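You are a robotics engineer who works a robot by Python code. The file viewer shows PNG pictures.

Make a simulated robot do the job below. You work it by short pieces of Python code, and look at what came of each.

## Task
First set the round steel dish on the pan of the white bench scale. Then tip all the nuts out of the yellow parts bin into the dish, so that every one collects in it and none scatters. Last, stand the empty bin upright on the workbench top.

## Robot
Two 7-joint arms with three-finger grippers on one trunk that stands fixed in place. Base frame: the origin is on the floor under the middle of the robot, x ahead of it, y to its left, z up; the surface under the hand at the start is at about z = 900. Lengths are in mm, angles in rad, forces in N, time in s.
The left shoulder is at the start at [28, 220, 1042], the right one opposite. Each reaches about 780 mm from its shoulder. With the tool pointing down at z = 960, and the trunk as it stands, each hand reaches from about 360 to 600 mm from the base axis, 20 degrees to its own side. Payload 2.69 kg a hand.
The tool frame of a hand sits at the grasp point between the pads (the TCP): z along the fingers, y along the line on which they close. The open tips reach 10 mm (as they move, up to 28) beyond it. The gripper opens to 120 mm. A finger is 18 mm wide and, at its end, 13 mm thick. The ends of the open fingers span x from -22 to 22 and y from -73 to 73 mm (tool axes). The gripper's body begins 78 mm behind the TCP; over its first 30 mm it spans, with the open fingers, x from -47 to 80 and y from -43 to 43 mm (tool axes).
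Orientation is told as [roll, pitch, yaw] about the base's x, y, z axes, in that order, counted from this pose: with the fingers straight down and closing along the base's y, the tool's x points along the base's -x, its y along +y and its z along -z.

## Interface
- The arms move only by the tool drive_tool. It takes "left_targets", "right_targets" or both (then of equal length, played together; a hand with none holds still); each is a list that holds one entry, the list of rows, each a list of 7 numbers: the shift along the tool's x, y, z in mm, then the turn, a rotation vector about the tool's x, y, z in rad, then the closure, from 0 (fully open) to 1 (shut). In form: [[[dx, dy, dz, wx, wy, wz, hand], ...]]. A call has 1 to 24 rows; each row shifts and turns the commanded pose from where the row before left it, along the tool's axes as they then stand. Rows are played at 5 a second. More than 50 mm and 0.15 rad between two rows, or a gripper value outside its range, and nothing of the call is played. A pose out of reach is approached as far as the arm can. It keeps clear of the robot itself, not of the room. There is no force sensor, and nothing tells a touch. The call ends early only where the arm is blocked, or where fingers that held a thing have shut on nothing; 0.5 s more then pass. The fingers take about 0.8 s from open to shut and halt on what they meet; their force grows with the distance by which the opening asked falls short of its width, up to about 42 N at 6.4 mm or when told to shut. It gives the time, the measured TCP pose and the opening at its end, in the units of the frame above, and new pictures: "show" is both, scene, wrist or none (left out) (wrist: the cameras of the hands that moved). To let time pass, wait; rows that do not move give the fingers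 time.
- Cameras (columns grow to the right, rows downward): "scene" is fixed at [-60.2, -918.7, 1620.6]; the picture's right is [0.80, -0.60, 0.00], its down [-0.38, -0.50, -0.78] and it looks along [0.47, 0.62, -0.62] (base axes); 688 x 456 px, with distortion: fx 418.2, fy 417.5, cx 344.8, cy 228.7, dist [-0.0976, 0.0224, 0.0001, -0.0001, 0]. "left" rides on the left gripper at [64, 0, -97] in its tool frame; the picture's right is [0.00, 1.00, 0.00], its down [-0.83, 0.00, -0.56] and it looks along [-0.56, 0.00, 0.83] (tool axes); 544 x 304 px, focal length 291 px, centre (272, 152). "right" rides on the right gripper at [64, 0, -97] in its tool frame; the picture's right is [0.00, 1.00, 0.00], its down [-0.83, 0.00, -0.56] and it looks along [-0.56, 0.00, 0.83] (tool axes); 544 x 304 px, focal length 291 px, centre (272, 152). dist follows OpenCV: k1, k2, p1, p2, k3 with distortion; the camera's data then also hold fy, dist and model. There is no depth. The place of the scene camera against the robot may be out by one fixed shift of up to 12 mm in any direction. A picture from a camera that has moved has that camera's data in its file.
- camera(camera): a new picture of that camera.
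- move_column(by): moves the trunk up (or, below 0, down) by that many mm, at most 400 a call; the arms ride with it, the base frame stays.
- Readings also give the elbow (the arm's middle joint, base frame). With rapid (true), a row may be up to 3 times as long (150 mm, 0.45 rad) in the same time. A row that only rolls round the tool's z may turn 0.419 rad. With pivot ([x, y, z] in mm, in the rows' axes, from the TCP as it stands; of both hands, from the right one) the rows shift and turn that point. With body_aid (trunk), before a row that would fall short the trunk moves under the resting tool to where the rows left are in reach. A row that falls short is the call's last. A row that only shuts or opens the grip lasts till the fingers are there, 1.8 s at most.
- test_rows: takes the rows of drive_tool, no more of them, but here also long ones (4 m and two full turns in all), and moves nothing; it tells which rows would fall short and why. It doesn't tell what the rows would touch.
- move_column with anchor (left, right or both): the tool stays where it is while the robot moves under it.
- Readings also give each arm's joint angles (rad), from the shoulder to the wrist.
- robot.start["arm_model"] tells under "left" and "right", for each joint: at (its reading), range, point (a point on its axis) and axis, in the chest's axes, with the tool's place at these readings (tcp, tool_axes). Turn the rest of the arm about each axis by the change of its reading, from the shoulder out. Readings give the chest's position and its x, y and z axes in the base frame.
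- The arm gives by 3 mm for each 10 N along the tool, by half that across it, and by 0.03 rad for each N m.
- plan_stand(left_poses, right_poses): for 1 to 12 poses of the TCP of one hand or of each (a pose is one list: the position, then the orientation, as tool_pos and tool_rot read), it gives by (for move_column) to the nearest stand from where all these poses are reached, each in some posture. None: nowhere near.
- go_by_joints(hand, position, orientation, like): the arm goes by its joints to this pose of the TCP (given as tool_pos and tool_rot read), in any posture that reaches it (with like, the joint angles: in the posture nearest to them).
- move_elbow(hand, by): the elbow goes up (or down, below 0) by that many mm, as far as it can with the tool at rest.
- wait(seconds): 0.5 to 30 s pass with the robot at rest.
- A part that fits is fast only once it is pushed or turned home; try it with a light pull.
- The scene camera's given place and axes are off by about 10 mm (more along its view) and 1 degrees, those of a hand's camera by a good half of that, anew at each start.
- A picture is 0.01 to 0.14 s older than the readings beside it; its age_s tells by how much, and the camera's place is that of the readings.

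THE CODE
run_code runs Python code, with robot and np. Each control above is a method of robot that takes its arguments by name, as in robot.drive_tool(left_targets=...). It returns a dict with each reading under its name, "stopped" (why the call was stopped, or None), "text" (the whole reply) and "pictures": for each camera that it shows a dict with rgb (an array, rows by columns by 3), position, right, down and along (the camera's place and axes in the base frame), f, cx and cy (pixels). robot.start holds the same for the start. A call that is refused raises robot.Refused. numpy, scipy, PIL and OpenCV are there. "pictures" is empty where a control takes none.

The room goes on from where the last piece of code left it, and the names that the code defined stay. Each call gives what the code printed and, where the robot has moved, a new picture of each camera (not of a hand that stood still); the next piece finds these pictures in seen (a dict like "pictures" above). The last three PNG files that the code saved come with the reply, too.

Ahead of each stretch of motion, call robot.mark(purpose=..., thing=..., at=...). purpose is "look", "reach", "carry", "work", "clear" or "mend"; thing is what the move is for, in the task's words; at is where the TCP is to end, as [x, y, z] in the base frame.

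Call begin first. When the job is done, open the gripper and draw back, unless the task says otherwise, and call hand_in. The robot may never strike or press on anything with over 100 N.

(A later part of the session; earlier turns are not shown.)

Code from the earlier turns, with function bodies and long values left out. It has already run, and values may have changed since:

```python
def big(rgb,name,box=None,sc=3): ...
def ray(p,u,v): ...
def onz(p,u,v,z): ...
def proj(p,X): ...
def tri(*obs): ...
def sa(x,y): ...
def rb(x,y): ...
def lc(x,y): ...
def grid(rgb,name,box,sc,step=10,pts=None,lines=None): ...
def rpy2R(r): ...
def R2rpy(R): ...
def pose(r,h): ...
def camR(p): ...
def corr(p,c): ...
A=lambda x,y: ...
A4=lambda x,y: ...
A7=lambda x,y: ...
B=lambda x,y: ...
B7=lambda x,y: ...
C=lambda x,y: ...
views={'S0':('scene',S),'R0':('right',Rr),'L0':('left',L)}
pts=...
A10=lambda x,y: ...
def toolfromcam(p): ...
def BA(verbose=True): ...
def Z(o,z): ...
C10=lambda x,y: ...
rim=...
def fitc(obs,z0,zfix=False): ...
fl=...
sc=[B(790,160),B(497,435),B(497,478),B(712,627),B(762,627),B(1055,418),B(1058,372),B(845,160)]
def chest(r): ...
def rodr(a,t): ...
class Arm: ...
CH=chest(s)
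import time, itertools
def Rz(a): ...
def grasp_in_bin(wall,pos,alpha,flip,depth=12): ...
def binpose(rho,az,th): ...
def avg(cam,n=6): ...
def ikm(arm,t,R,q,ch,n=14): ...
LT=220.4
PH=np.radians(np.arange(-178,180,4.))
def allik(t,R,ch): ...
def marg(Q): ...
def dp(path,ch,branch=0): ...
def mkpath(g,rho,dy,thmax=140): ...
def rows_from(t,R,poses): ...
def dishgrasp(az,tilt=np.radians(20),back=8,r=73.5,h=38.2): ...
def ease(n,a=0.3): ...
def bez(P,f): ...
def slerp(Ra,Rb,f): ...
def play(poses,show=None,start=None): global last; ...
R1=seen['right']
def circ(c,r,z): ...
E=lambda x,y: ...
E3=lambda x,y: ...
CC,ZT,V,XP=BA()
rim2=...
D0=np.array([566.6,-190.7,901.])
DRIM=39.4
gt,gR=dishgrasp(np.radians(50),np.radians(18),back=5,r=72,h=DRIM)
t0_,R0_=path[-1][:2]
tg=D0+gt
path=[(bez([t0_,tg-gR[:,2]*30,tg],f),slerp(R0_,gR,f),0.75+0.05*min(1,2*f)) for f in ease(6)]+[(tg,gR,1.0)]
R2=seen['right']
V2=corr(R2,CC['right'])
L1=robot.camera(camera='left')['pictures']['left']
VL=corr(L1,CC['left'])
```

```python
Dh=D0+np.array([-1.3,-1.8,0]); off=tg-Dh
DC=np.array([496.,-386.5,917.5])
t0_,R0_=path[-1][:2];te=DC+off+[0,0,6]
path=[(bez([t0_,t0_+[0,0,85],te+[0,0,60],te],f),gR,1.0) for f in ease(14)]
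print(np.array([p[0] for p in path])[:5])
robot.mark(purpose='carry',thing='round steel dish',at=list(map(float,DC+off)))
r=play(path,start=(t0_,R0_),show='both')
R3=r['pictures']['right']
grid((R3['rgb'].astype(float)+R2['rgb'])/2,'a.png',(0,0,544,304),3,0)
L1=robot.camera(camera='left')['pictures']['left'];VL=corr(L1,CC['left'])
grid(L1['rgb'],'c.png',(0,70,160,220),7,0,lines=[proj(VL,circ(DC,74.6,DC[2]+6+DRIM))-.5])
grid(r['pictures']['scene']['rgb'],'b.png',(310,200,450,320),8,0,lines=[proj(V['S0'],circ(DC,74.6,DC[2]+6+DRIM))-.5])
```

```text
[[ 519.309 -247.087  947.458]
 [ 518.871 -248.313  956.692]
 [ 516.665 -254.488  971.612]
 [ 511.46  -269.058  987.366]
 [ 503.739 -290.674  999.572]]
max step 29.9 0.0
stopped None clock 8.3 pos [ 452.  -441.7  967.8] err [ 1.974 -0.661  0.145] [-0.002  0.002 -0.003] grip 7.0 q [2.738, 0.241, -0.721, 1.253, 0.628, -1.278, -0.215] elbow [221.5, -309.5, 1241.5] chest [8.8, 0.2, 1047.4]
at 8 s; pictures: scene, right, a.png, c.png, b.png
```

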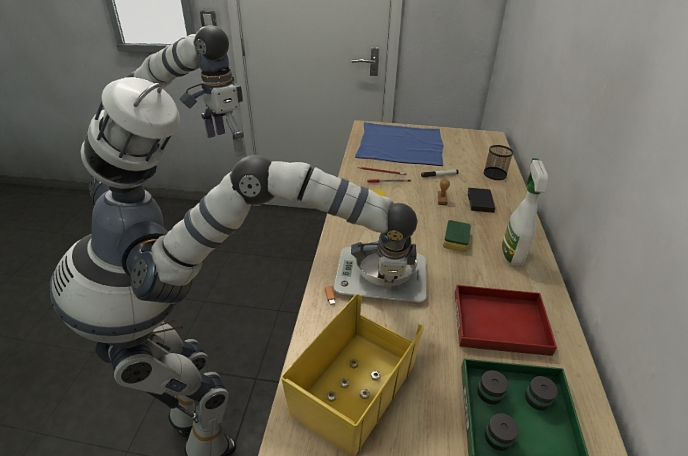

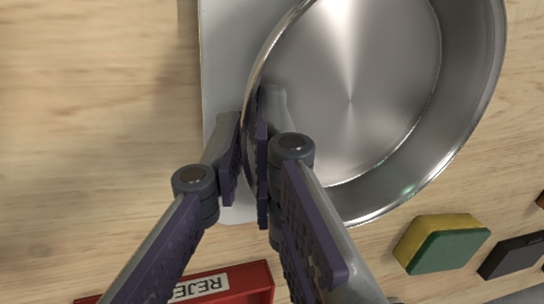

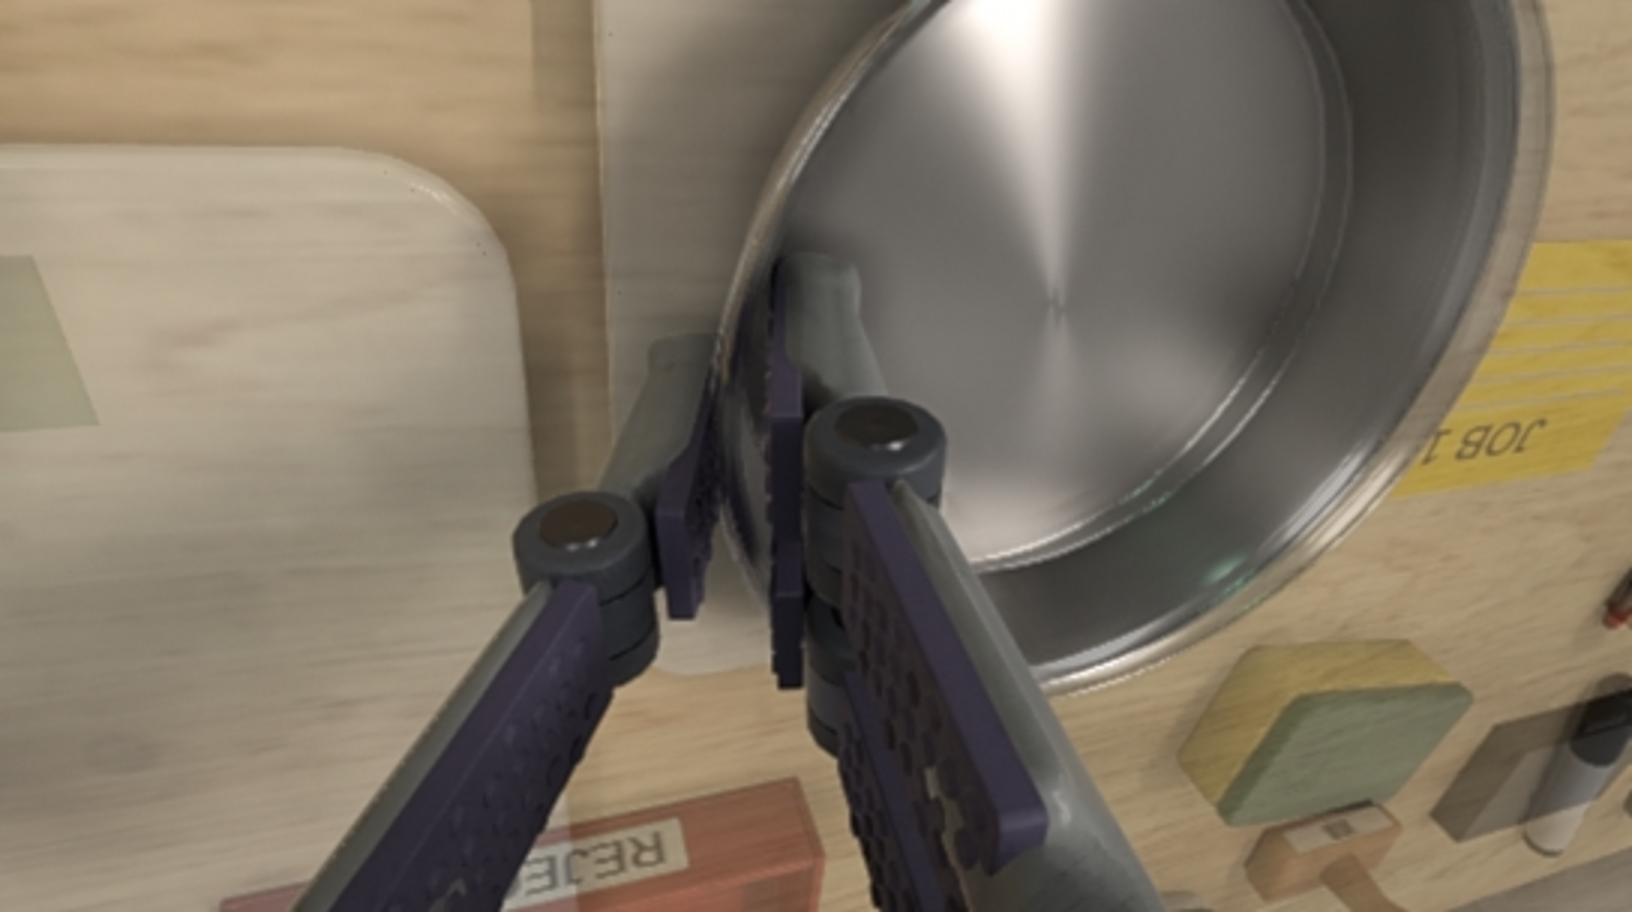

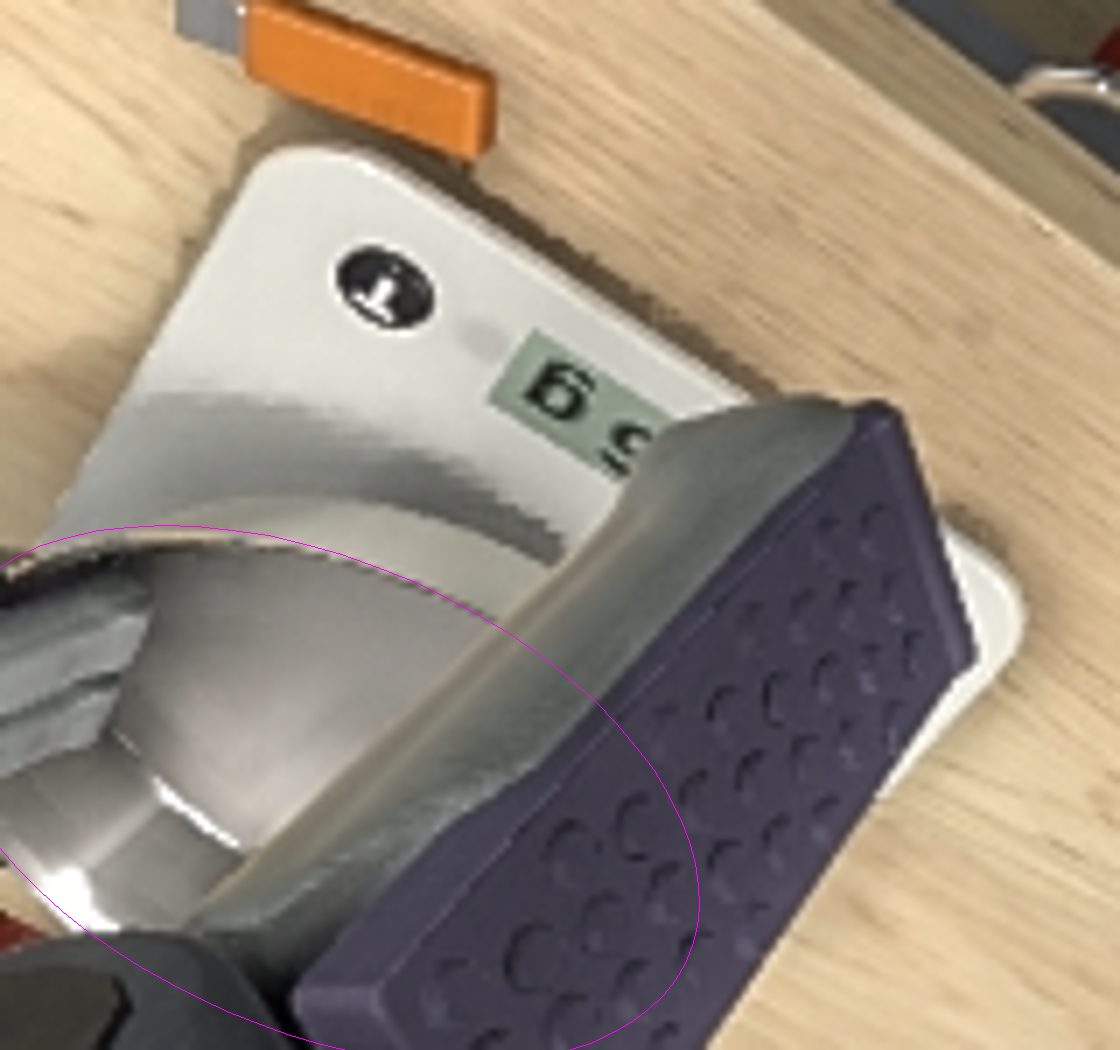

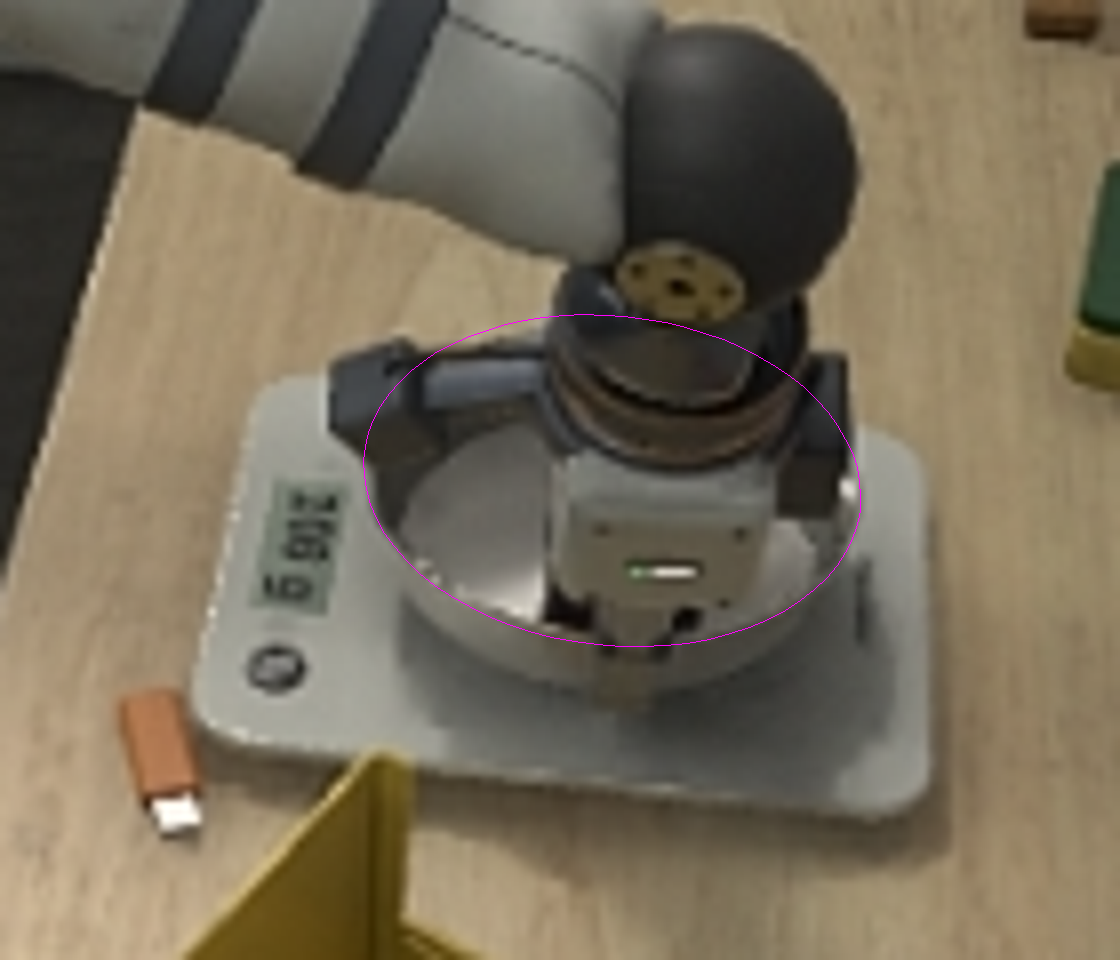

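```python
t0_,R0_=path[-1][:2];te=t0_+[0,0,-6]
path=[(t0_+(te-t0_)*f,gR,1.0) for f in [0.4,0.8,1]]
r=play(path,start=(t0_,R0_))
robot.mark(purpose='clear',thing='round steel dish',at=list(map(float,te-gR[:,2]*60)))
path=[(te,gR,0.75)]
r=play(path,start=(te,gR),show='both')
grid(r['pictures']['scene']['rgb'],'b.png',(310,200,450,320),8,0,lines=[proj(V['S0'],circ(DC,74.6,DC[2]+DRIM))-.5])
for n,o in dict(BL=A7(48,645),BR=A7(565,988),FL=A7(572,62),FR=A7(1040,288)).items(): print(n,Z(o,1023.5))
```

```text
max step 2.4 0.0
stopped None clock 9.4 pos [ 451.2 -441.3  963. ] err [ 1.174 -0.261  1.345] [-0.    -0.005 -0.006] grip 7.0 q [2.74, 0.243, -0.717, 1.276, 0.634, -1.255, -0.225] elbow [221.5, -309.5, 1241.5] chest [8.8, 0.2, 1047.4]
max step 0.0 0.0
stopped None clock 10.6 pos [ 452.5 -440.2  962. ] err [2.474 0.839 0.345] [-0.    -0.005 -0.004] grip 30.6 q [2.738, 0.243, -0.716, 1.276, 0.634, -1.253, -0.227] elbow [219.7, -307.4, 1240.6] chest [8.7, 0.3, 1047.3]
BL [ 113.057 -551.333 1023.5  ]
BR [ 158.136 -689.432 1023.5  ]
FL [ 329.249 -477.242 1023.5  ]
FR [ 377.365 -615.069 1023.5  ]
at 11 s; pictures: scene, right, b.png
```

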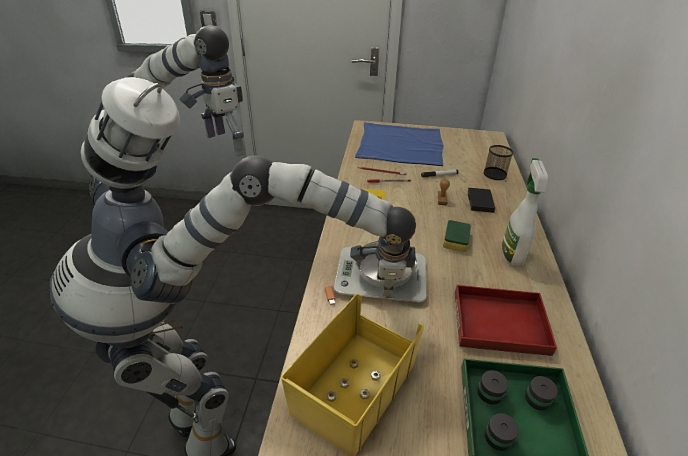

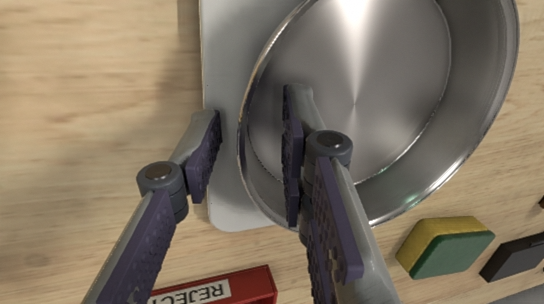

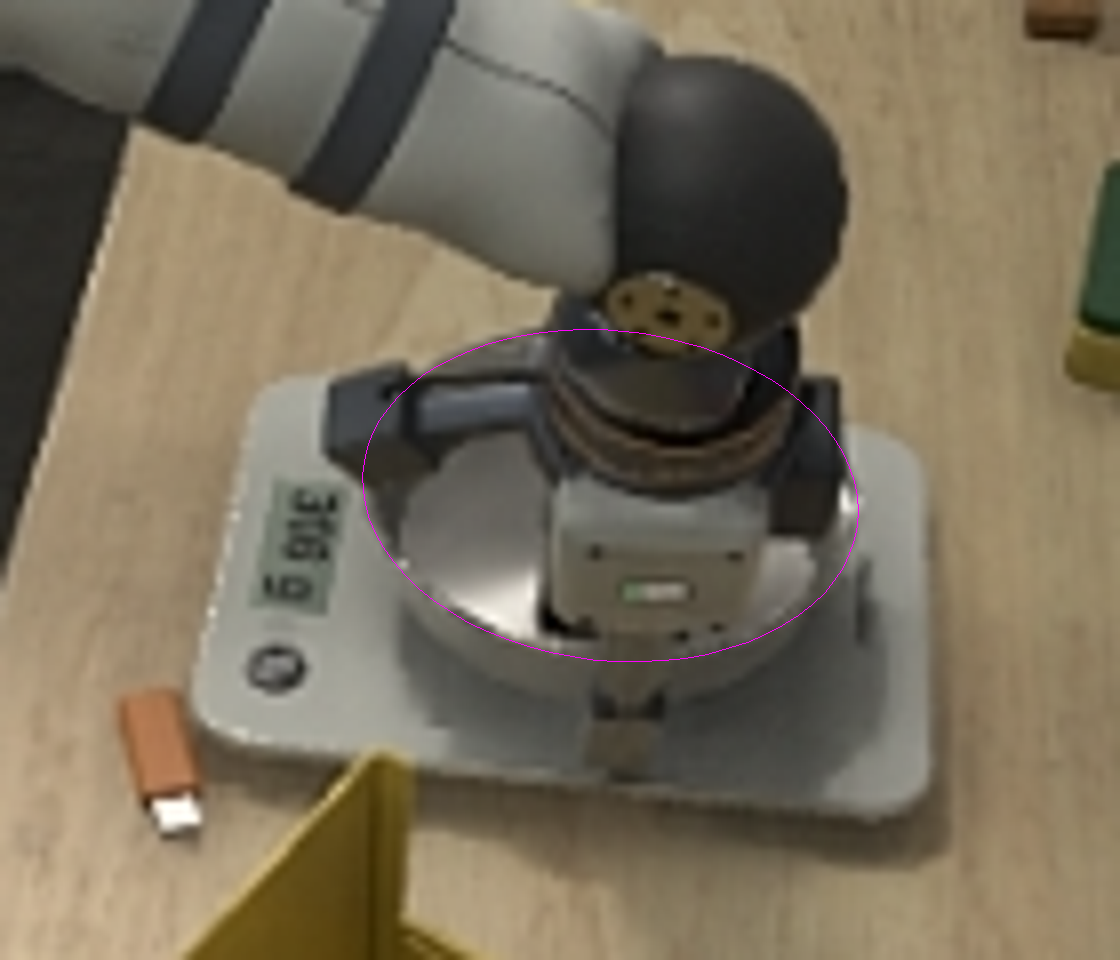

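```python
cur=path[-1][:2]
BO=np.array([244.45,-583.3,901.]);BYAW=np.radians(18.83);BLx,BWy,BH=115.,72.8,122.5;RB=Rz(BYAW)
def onplane(o,p0,n):
    a,d=ray(V[o[0]],o[1],o[2]);return a+d*((p0-a)@n)/(d@n)
for o in [A7(615,945),A7(745,760),A7(862,595),A7(975,425)]: print('rib',RB.T@(onplane(o,BO-RB[:,1]*73,RB[:,1])-BO))
print('ribL',RB.T@(onplane(B7(1155,340),BO+RB[:,1]*73,RB[:,1])-BO))
print('lip',[RB.T@(onplane(o,BO+RB[:,0]*114,RB[:,0])-BO) for o in [A7(600,212),A7(955,400),B7(652,738)]])
def boxpts(x,y,z,st=12):
    g_=[np.linspace(a,b,max(2,int(abs(b-a)/st)+1)) for a,b in (x,y,z)];return np.array(list(itertools.product(*g_)))
def handpts(op): return np.vstack([boxpts((-11,11),(-op/2-13,-op/2),(-15,28)),boxpts((-11,11),(-38,-op/2),(-78,-15)),boxpts((-23,23),(op/2,op/2+13),(-15,28)),boxpts((-23,23),(op/2,38),(-78,-15)),boxpts((-47,47),(-43,43),(-265,-78),20),boxpts((47,105),(-25,25),(-150,-78),15)])
from scipy.spatial import cKDTree
BINP=np.vstack([boxpts((-115,115),(70,73),(0,122.5),4),boxpts((-115,115),(-73,-70),(0,122.5),4),boxpts((-115,-108),(-73,73),(0,122.5),4),boxpts((112,115),(-73,73),(0,66),4),boxpts((112,115),(-73,-62),(66,122.5),4),boxpts((112,115),(62,73),(66,122.5),4)])
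kd=cKDTree(BINP@RB.T+BO)
g=grasp_in_bin('L',-60,np.radians(45),1,14);tg=BO+RB@g[0];Rg=RB@g[1];tp=tg+[0,0,75]
fs=ease(18)
path=[(bez([cur[0],cur[0]-cur[1][:,2]*200+[30,30,0],tp+[25,5,70],tp],f),slerp(cur[1],Rg,np.clip((f-0.08)/0.92,0,1)),0.72) for f in fs]
for t,R,c in path:
    o=allik(t,R,CH);print(t.round(),kd.query(handpts(34)@R.T+t)[0].min().round(),marg(o[0][:len(PH)]).max().round(2))
print(robot.test_rows(right_targets=[rows_from(*cur,path+[(tg,Rg,.72)])])['text'])
```

```text
rib [-95.253 -73.    108.676]
rib [-37.443 -73.    104.785]
rib [ 21.33  -73.     99.114]
rib [ 83.777 -73.     98.778]
ribL [ 77.332  73.    106.213]
lip [array([114.   ,  60.604,  66.607]), array([114.   , -56.432,  64.018]), array([114.   , -61.595,  70.959])]
[ 450. -441.  964.] 45.0 0.46
[ 449. -443.  976.] 46.0 0.45
[ 445. -445.  998.] 53.0 0.42
[ 436. -450. 1025.] 66.0 0.37
[ 419. -457. 1054.] 62.0 0.33
[ 397. -465. 1078.] 54.0 0.29
[ 371. -474. 1097.] 46.0 0.25
[ 343. -483. 1112.] 53.0 0.22
[ 312. -493. 1121.] 65.0 0.19
[ 282. -502. 1126.] 71.0 0.14
[ 253. -511. 1126.] 72.0 0.13
[ 225. -519. 1123.] 69.0 0.08
[ 202. -525. 1116.] 62.0 0.08
[ 184. -530. 1107.] 52.0 0.05
[ 172. -533. 1097.] 42.0 0.06
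[ 167. -535. 1090.] 34.0 0.1
[ 165. -535. 1085.] 30.0 0.13
[ 165. -535. 1084.] 29.0 0.13
every row is in reach
at 11 s; pictures: scene
```

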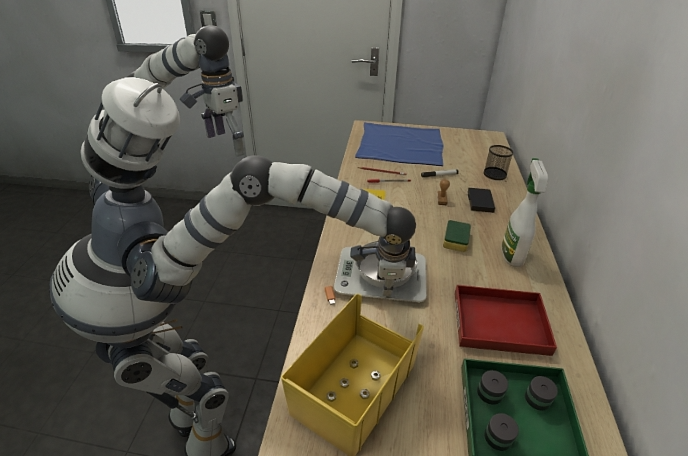

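```python
robot.mark(purpose='reach',thing='yellow parts bin',at=list(map(float,tg)))
path=[(t,R,0.75) for t,R,c in path]
r=play(path,start=cur,show='both');cur=path[-1][:2]
def binlines(b,Rb):
    top=[(115,62,122.5),(115,72.8,122.5),(-115,72.8,122.5),(-115,-72.8,122.5),(115,-72.8,122.5),(115,-62,122.5),(115,-62,66),(115,62,66),(115,62,122.5)]
    bot=[(113,71,0),(-113,71,0),(-113,-71,0),(113,-71,0),(113,71,0)]
    ls=[top,bot]+[[(113*a,71*c,0),(115*a,72.8*c,122.5)] for a in(1,-1) for c in (1,-1)]
    return [np.array(l)@Rb.T+b for l in ls]
R4=r['pictures']['right'];V4=corr(R4,CC['right'])
grid(R4['rgb'],'a.png',(0,0,544,304),3,0,lines=[proj(V4,l)-.5 for l in binlines(BO,RB)]+[proj(V4,circ(DC,74.6,DC[2]+DRIM))-.5])
grid(r['pictures']['scene']['rgb'],'b.png',(240,220,450,456),5,0,lines=[proj(V['S0'],circ(DC,74.6,DC[2]+DRIM))-.5]+[proj(V['S0'],l)-.5 for l in binlines(BO,RB)])
```

```text
max step 34.0 0.099
stopped None clock 14.5 pos [ 163.9 -536.5 1086. ] err [-0.748 -1.318  1.5  ] [-0.003 -0.003 -0.006] grip 30.6 q [2.962, 0.354, -1.909, 1.688, 1.094, -1.927, -2.393] elbow [137.5, -346.2, 1281.9] chest [8.3, 0.3, 1047.8]
at 15 s; pictures: scene, right, a.png, b.png
```

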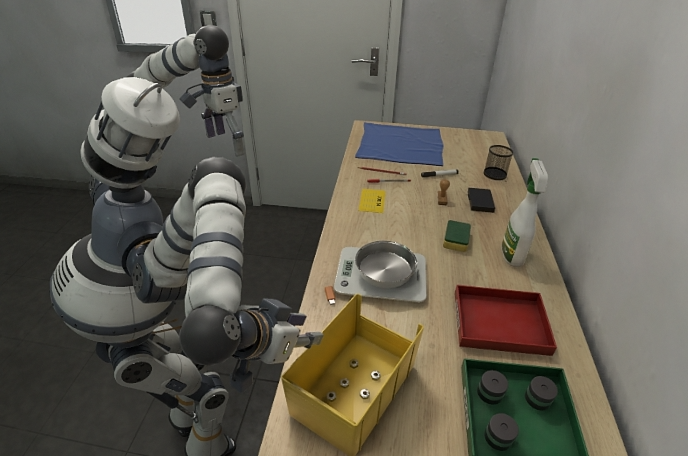

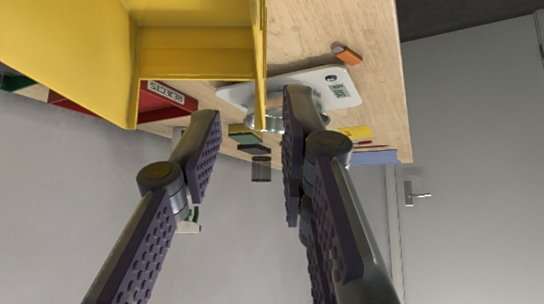

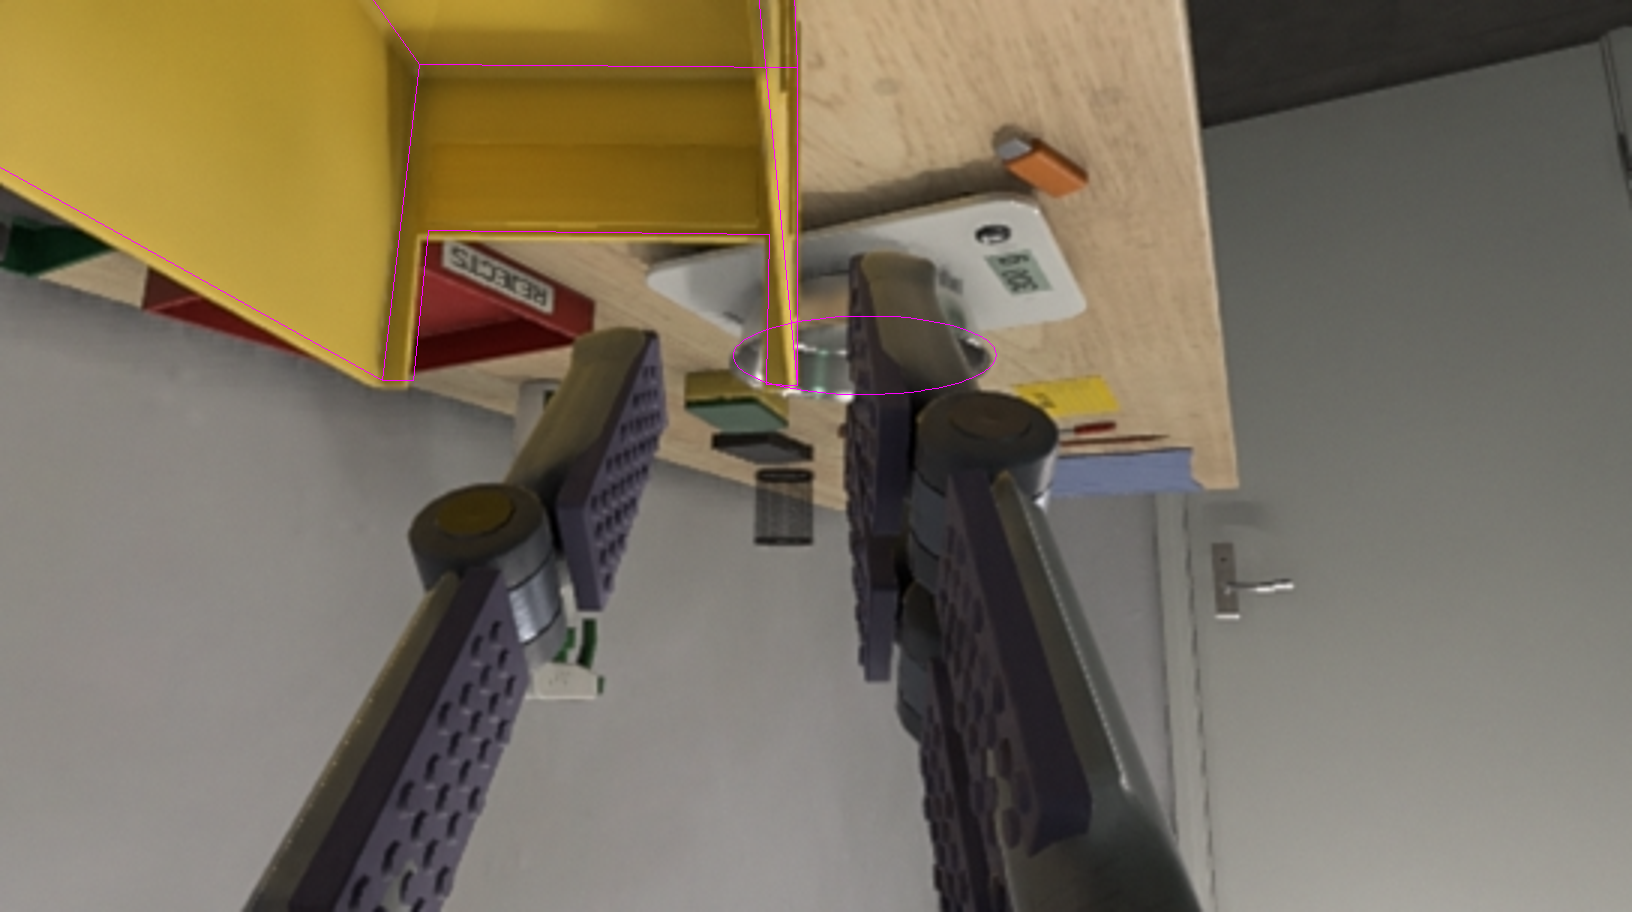

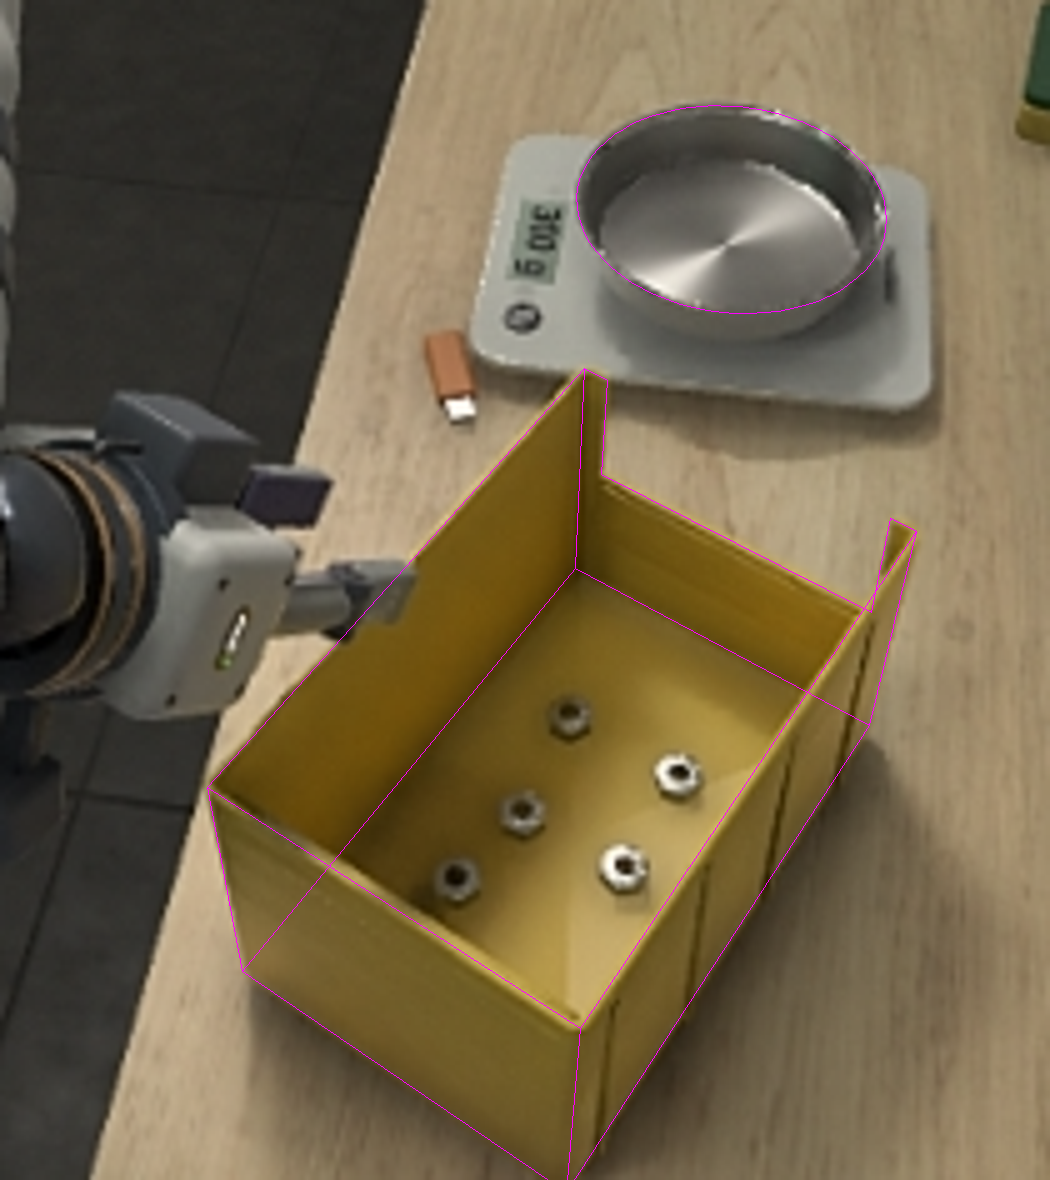

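```python
RHO=np.radians(-45);dB=np.array([np.cos(RHO),np.sin(RHO),0]);axB=np.cross([0,0,1.],dB);TIP=np.array([115,-72.8,122.5]);ZR=DC[2]+DRIM
DISHP=np.vstack([circ(DC,r_,z_) for r_,z_ in [(74.6,ZR),(71,ZR),(68,ZR-10),(65,ZR-20)]+[(r_,ZR-28.7) for r_ in range(0,64,4)]])
kdB=cKDTree(np.vstack([BINP,boxpts((-115,115),(-73,73),(0,1),4)]))
def pourpose(thd,dy,fw=8):
    th=np.radians(thd);az=BYAW+RHO+np.radians(dy);u=np.array([np.cos(az),np.sin(az),0])
    Rb=Rz(BYAW+np.radians(dy))@rodr(axB,th)
    a=14+85*np.cos(th)/max(np.sin(th),.7);zt=ZR+np.logaddexp(a/5,-6/5)*5
    return np.array([DC[0],DC[1],zt])+u*fw-Rb@TIP,Rb
def carry(g,dy,thE,fs):
    b1,R1=pourpose(thE,dy);t1=b1+R1@g[0];t0=BO+RB@g[0];out=[]
    for f in fs:
        k=np.clip((f-0.1)/0.9,0,1);ky=k*k*(3-2*k)*.5+k*.5
        Rb=Rz(BYAW+np.radians(dy)*ky)@rodr(axB,np.radians(thE)*k**1.15)
        t=bez([t0,t0+[10,10,190],t1+[-110,-70,10],t1],f);out.append((t-Rb@g[0],Rb))
    return out
def report(bp,g,c=1.):
    for b,Rb in bp:
        t,R=b+Rb@g[0],Rb@g[1];o=allik(t,R,CH)
        print('th',round(np.degrees(np.arccos(Rb[2,2]))),'tcp',t.round(),'tip',(b+Rb@TIP).round(),'low',(BINP@Rb.T+b)[:,2].min().round(),'dish',kdB.query((DISHP-b)@Rb)[0].min().round(),'hand low',(handpts(4)@R.T+t)[:,2].min().round(),'W',(t-LT*R[:,2]).round(),None if o is None else marg(o[0][:len(PH)]).max().round(2))
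for dy in [-75,-80,-85]:
    bp=carry(g,dy,80,np.linspace(0,1,13))+[pourpose(th,dy) for th in [90,100,110,120,130,140,150]]
    if dy==-80: report(bp,g)
    tp_=[(b+Rb@g[0],Rb@g[1],1.) for b,Rb in bp]
    print(dy,dp([p[:2] for p in tp_],CH)[0],robot.test_rows(right_targets=[rows_from(*cur,tp_)])['text'])
```

```text
-75 -9 right hand would fall short: row 20 (row 20: the arm is stretched; short by 31.0 mm and 0.122 rad; the last pose is in reach with the trunk moved by -50.0 mm; with body_aid the robot looks for a place from which the rows are in reach)
th 0 tcp [ 165. -535. 1010.] tip [ 377. -615. 1024.] low 901.0 dish 115.0 hand low 973.0 W [  17. -585. 1165.] 0.27
th 0 tcp [ 171. -531. 1053.] tip [ 383. -610. 1067.] low 945.0 dish 107.0 hand low 1017.0 W [  23. -581. 1209.] 0.2
th 4 tcp [ 184. -522. 1091.] tip [ 391. -615. 1089.] low 967.0 dish 99.0 hand low 1055.0 W [  44. -568. 1254.] 0.11
th 10 tcp [ 204. -510. 1122.] tip [ 399. -624. 1096.] low 975.0 dish 92.0 hand low 1086.0 W [  74. -552. 1295.] 0.08
th 17 tcp [ 228. -495. 1147.] tip [ 404. -630. 1095.] low 977.0 dish 84.0 hand low 1112.0 W [ 109. -534. 1328.] 0.06
th 24 tcp [ 257. -478. 1167.] tip [ 406. -630. 1088.] low 976.0 dish 76.0 hand low 1134.0 W [ 148. -517. 1354.] 0.06
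th 31 tcp [ 289. -459. 1183.] tip [ 406. -622. 1077.] low 972.0 dish 70.0 hand low 1149.0 W [ 186. -502. 1373.] 0.06
th 39 tcp [ 322. -438. 1194.] tip [ 406. -604. 1062.] low 967.0 dish 59.0 hand low 1160.0 W [ 223. -488. 1384.] 0.06
th 47 tcp [ 357. -417. 1201.] tip [ 410. -574. 1046.] low 962.0 dish 41.0 hand low 1169.0 W [ 256. -477. 1388.] 0.06
th 55 tcp [ 392. -396. 1206.] tip [ 420. -536. 1029.] low 959.0 dish 13.0 hand low 1174.0 W [ 285. -466. 1386.] 0.12
th 63 tcp [ 426. -375. 1208.] tip [ 438. -491. 1013.] low 957.0 dish 15.0 hand low 1176.0 W [ 308. -455. 1376.] 0.22
th 72 tcp [ 458. -356. 1208.] tip [ 463. -443.  998.] low 959.0 dish 12.0 hand low 1175.0 W [ 328. -444. 1361.] 0.34
th 80 tcp [ 488. -337. 1206.] tip [ 494. -394.  986.] low 964.0 dish 14.0 hand low 1174.0 W [ 344. -436. 1341.] 0.48
th 90 tcp [ 477. -375. 1197.] tip [ 494. -394.  971.] low 971.0 dish 14.0 hand low 1167.0 W [ 327. -494. 1307.] 0.56
th 100 tcp [ 466. -412. 1182.] tip [ 494. -394.  957.] low 957.0 dish 14.0 hand low 1152.0 W [ 312. -548. 1264.] 0.63
th 110 tcp [ 455. -450. 1168.] tip [ 494. -394.  951.] low 951.0 dish 22.0 hand low 1124.0 W [ 298. -596. 1219.] 0.64
th 120 tcp [ 445. -485. 1153.] tip [ 494. -394.  951.] low 951.0 dish 23.0 hand low 1096.0 W [ 286. -637. 1171.] 0.73
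th 130 tcp [ 435. -517. 1133.] tip [ 494. -394.  951.] low 951.0 dish 23.0 hand low 1051.0 W [ 277. -669. 1117.] 0.71
th 140 tcp [ 427. -545. 1107.] tip [ 494. -394.  951.] low 951.0 dish 23.0 hand low 988.0 W [ 270. -692. 1058.] 0.63
th 150 tcp [ 420. -569. 1076.] tip [ 494. -394.  951.] low 951.0 dish 18.0 hand low 924.0 W [ 266. -705.  996.] 0.51
-80 0.05333510595000449 every row is in reach
-85 0.06000451324302019 every row is in reach
at 15 s; pictures: scene
```

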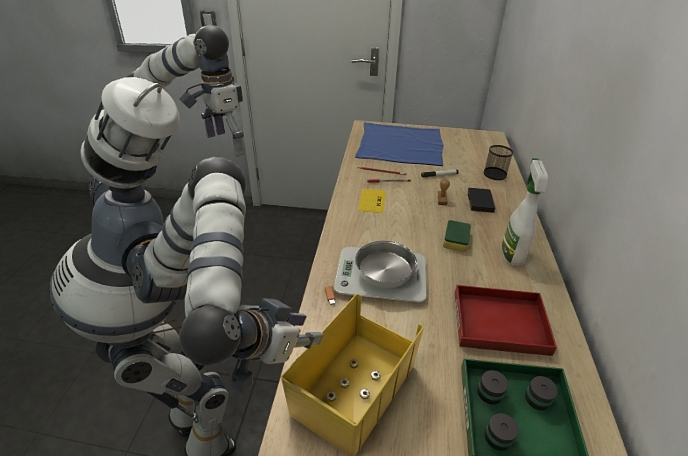

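```python
path=[(cur[0]+(tg-cur[0])*f,Rg,0.75) for f in ease(7)]+[(tg,Rg,1.0)]
r=play(path,start=cur,show='both');cur=path[-1][:2]
R5=r['pictures']['right'];V5=corr(R5,CC['right']);S5=r['pictures']['scene']
grid(R5['rgb'],'a.png',(0,0,544,304),3,0,lines=[proj(V5,l)-.5 for l in binlines(BO,RB)]+[proj(V5,circ(DC,74.6,DC[2]+DRIM))-.5])
grid(S5['rgb'],'b.png',(240,220,450,456),5,0,lines=[proj(V['S0'],l)-.5 for l in binlines(BO,RB)])
```

```text
max step 14.6 0.0
stopped None clock 17.2 pos [ 166.2 -533.2 1010.1] err [1.552 1.982 0.6  ] [-0.004 -0.007 -0.006] grip 3.4 q [2.918, 0.429, -1.808, 1.85, 1.126, -1.763, -2.569] elbow [145.7, -368.1, 1263.5] chest [8.5, 0.4, 1047.9]
at 17 s; pictures: scene, right, a.png, b.png
```

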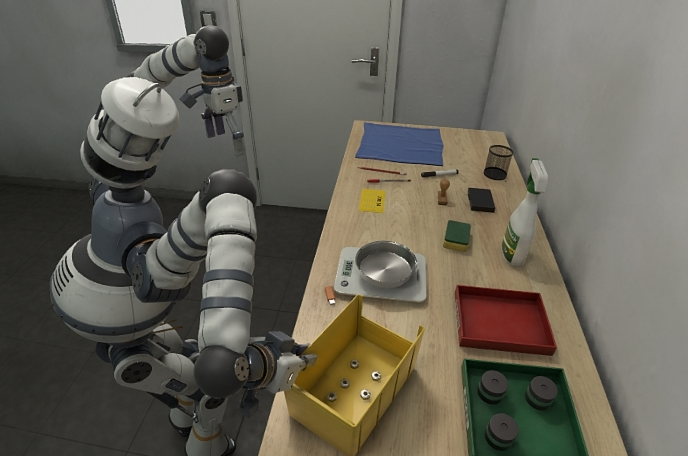

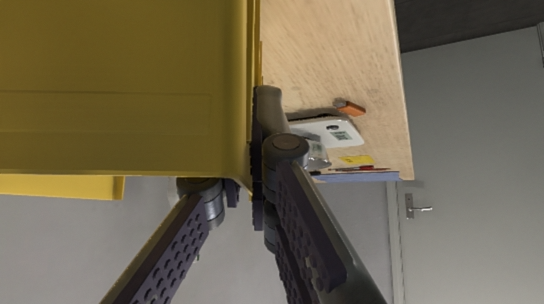

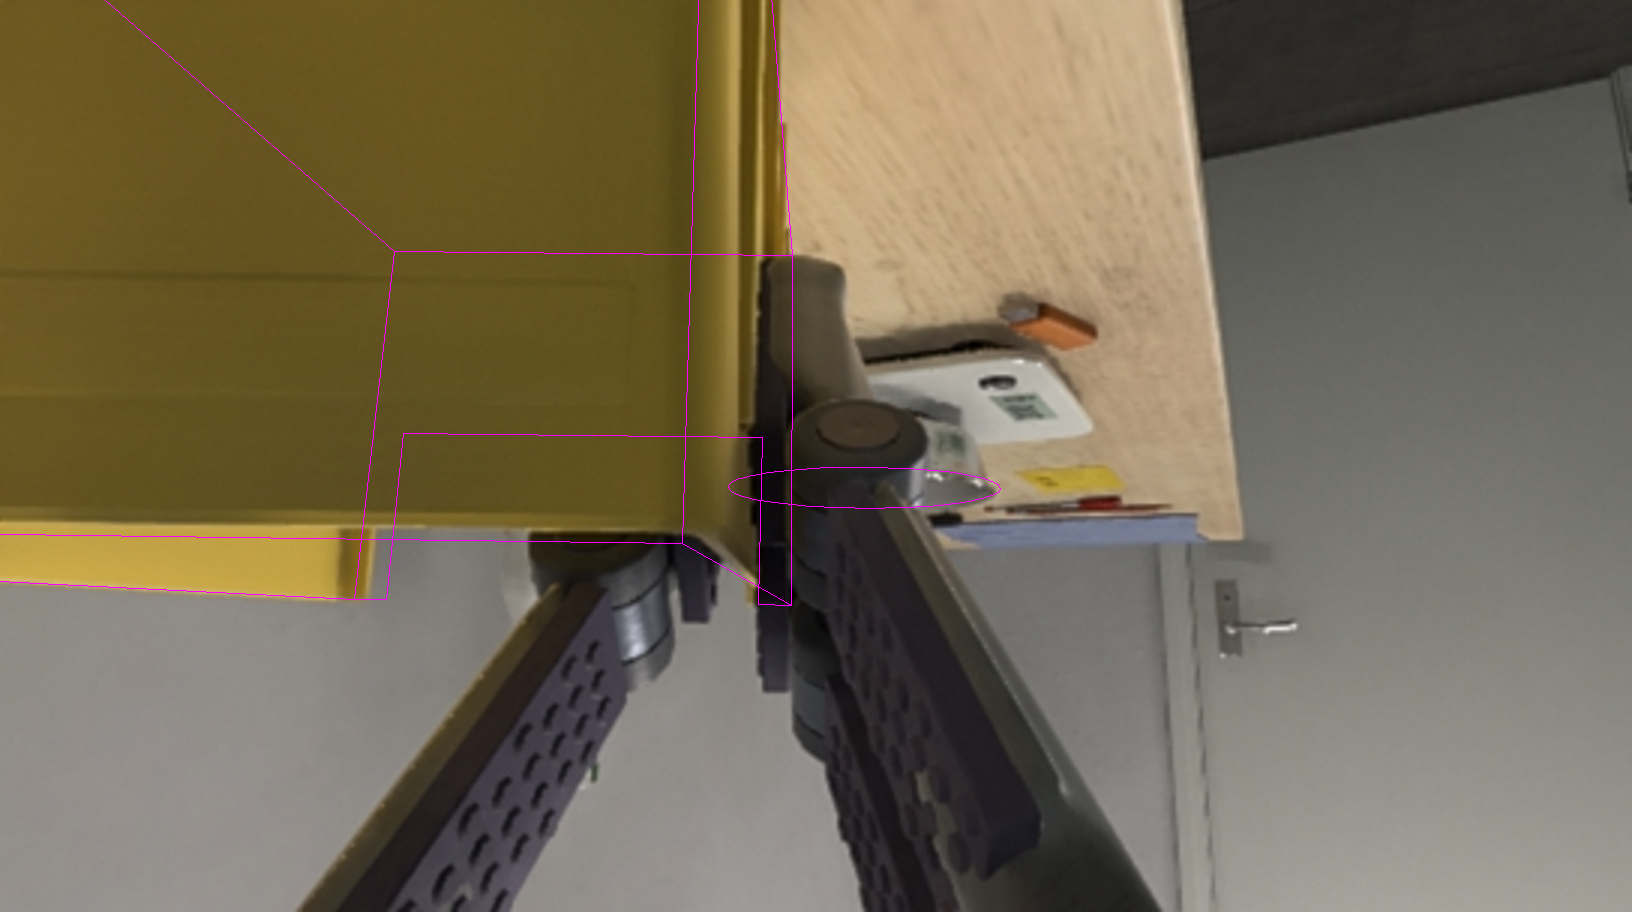

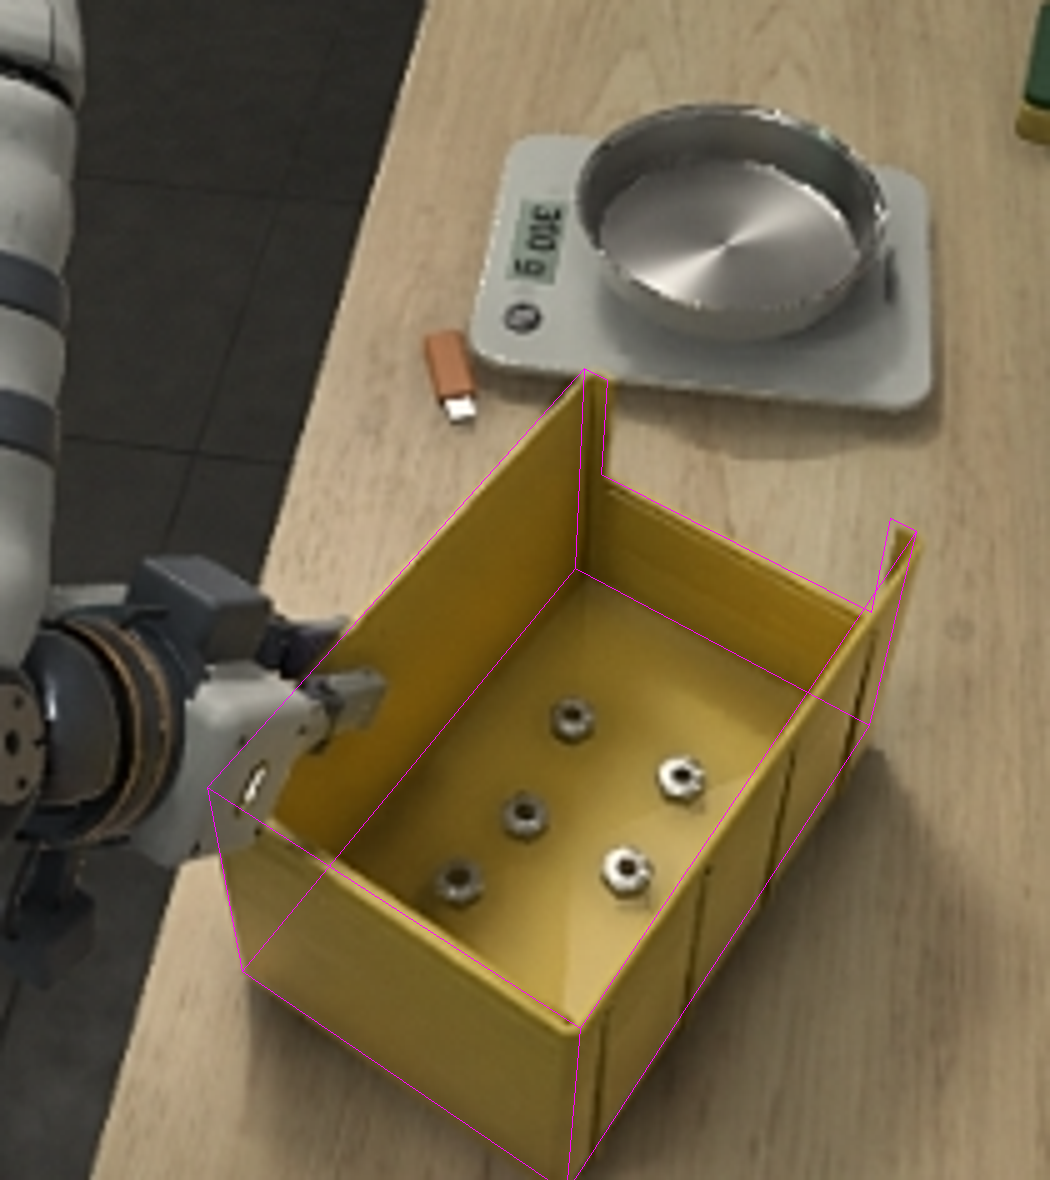

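```python
DY=-83
b1,R1_=pourpose(80,DY)
robot.mark(purpose='carry',thing='yellow parts bin',at=list(map(float,b1+R1_@g[0])))
path=[(bez([tg,tg+[0,0,40],tg+[12,9,70]],f),Rg,1.0) for f in ease(7)]
r=play(path,start=cur,show='both');cur=path[-1][:2]
def binfromtool(t,R,gg=None):
    gg=gg or g;Rb=R@gg[1].T;return t-Rb@gg[0],Rb
def showbin(r,box=(240,150,470,456),sc=4.5):
    Rp=r['pictures']['right'];Vp=corr(Rp,CC['right']);b,Rb=binfromtool(*toolfromcam(Rp))
    grid(Rp['rgb'],'a.png',(0,0,544,304),3,0,lines=[proj(Vp,l)-.5 for l in binlines(b,Rb)]+[proj(Vp,circ(DC,74.6,ZR))-.5])
    grid(r['pictures']['scene']['rgb'],'b.png',box,sc,0,lines=[proj(V['S0'],l)-.5 for l in binlines(b,Rb)])
showbin(r)
```

```text
max step 14.5 0.0
stopped stopped in row 7 (right hand): the held thing left the tool; the commanded pose is now the measured one clock 19.2 pos [ 179.4 -523.4 1080.8] err [2.752 2.782 1.3  ] [ 0.    -0.004 -0.004] grip 0.0 q [2.941, 0.312, -1.873, 1.74, 1.108, -1.899, -2.382] elbow [148.1, -335.0, 1284.1] chest [8.9, 0.3, 1047.3]
at 19 s; pictures: scene, right, a.png, b.png
```

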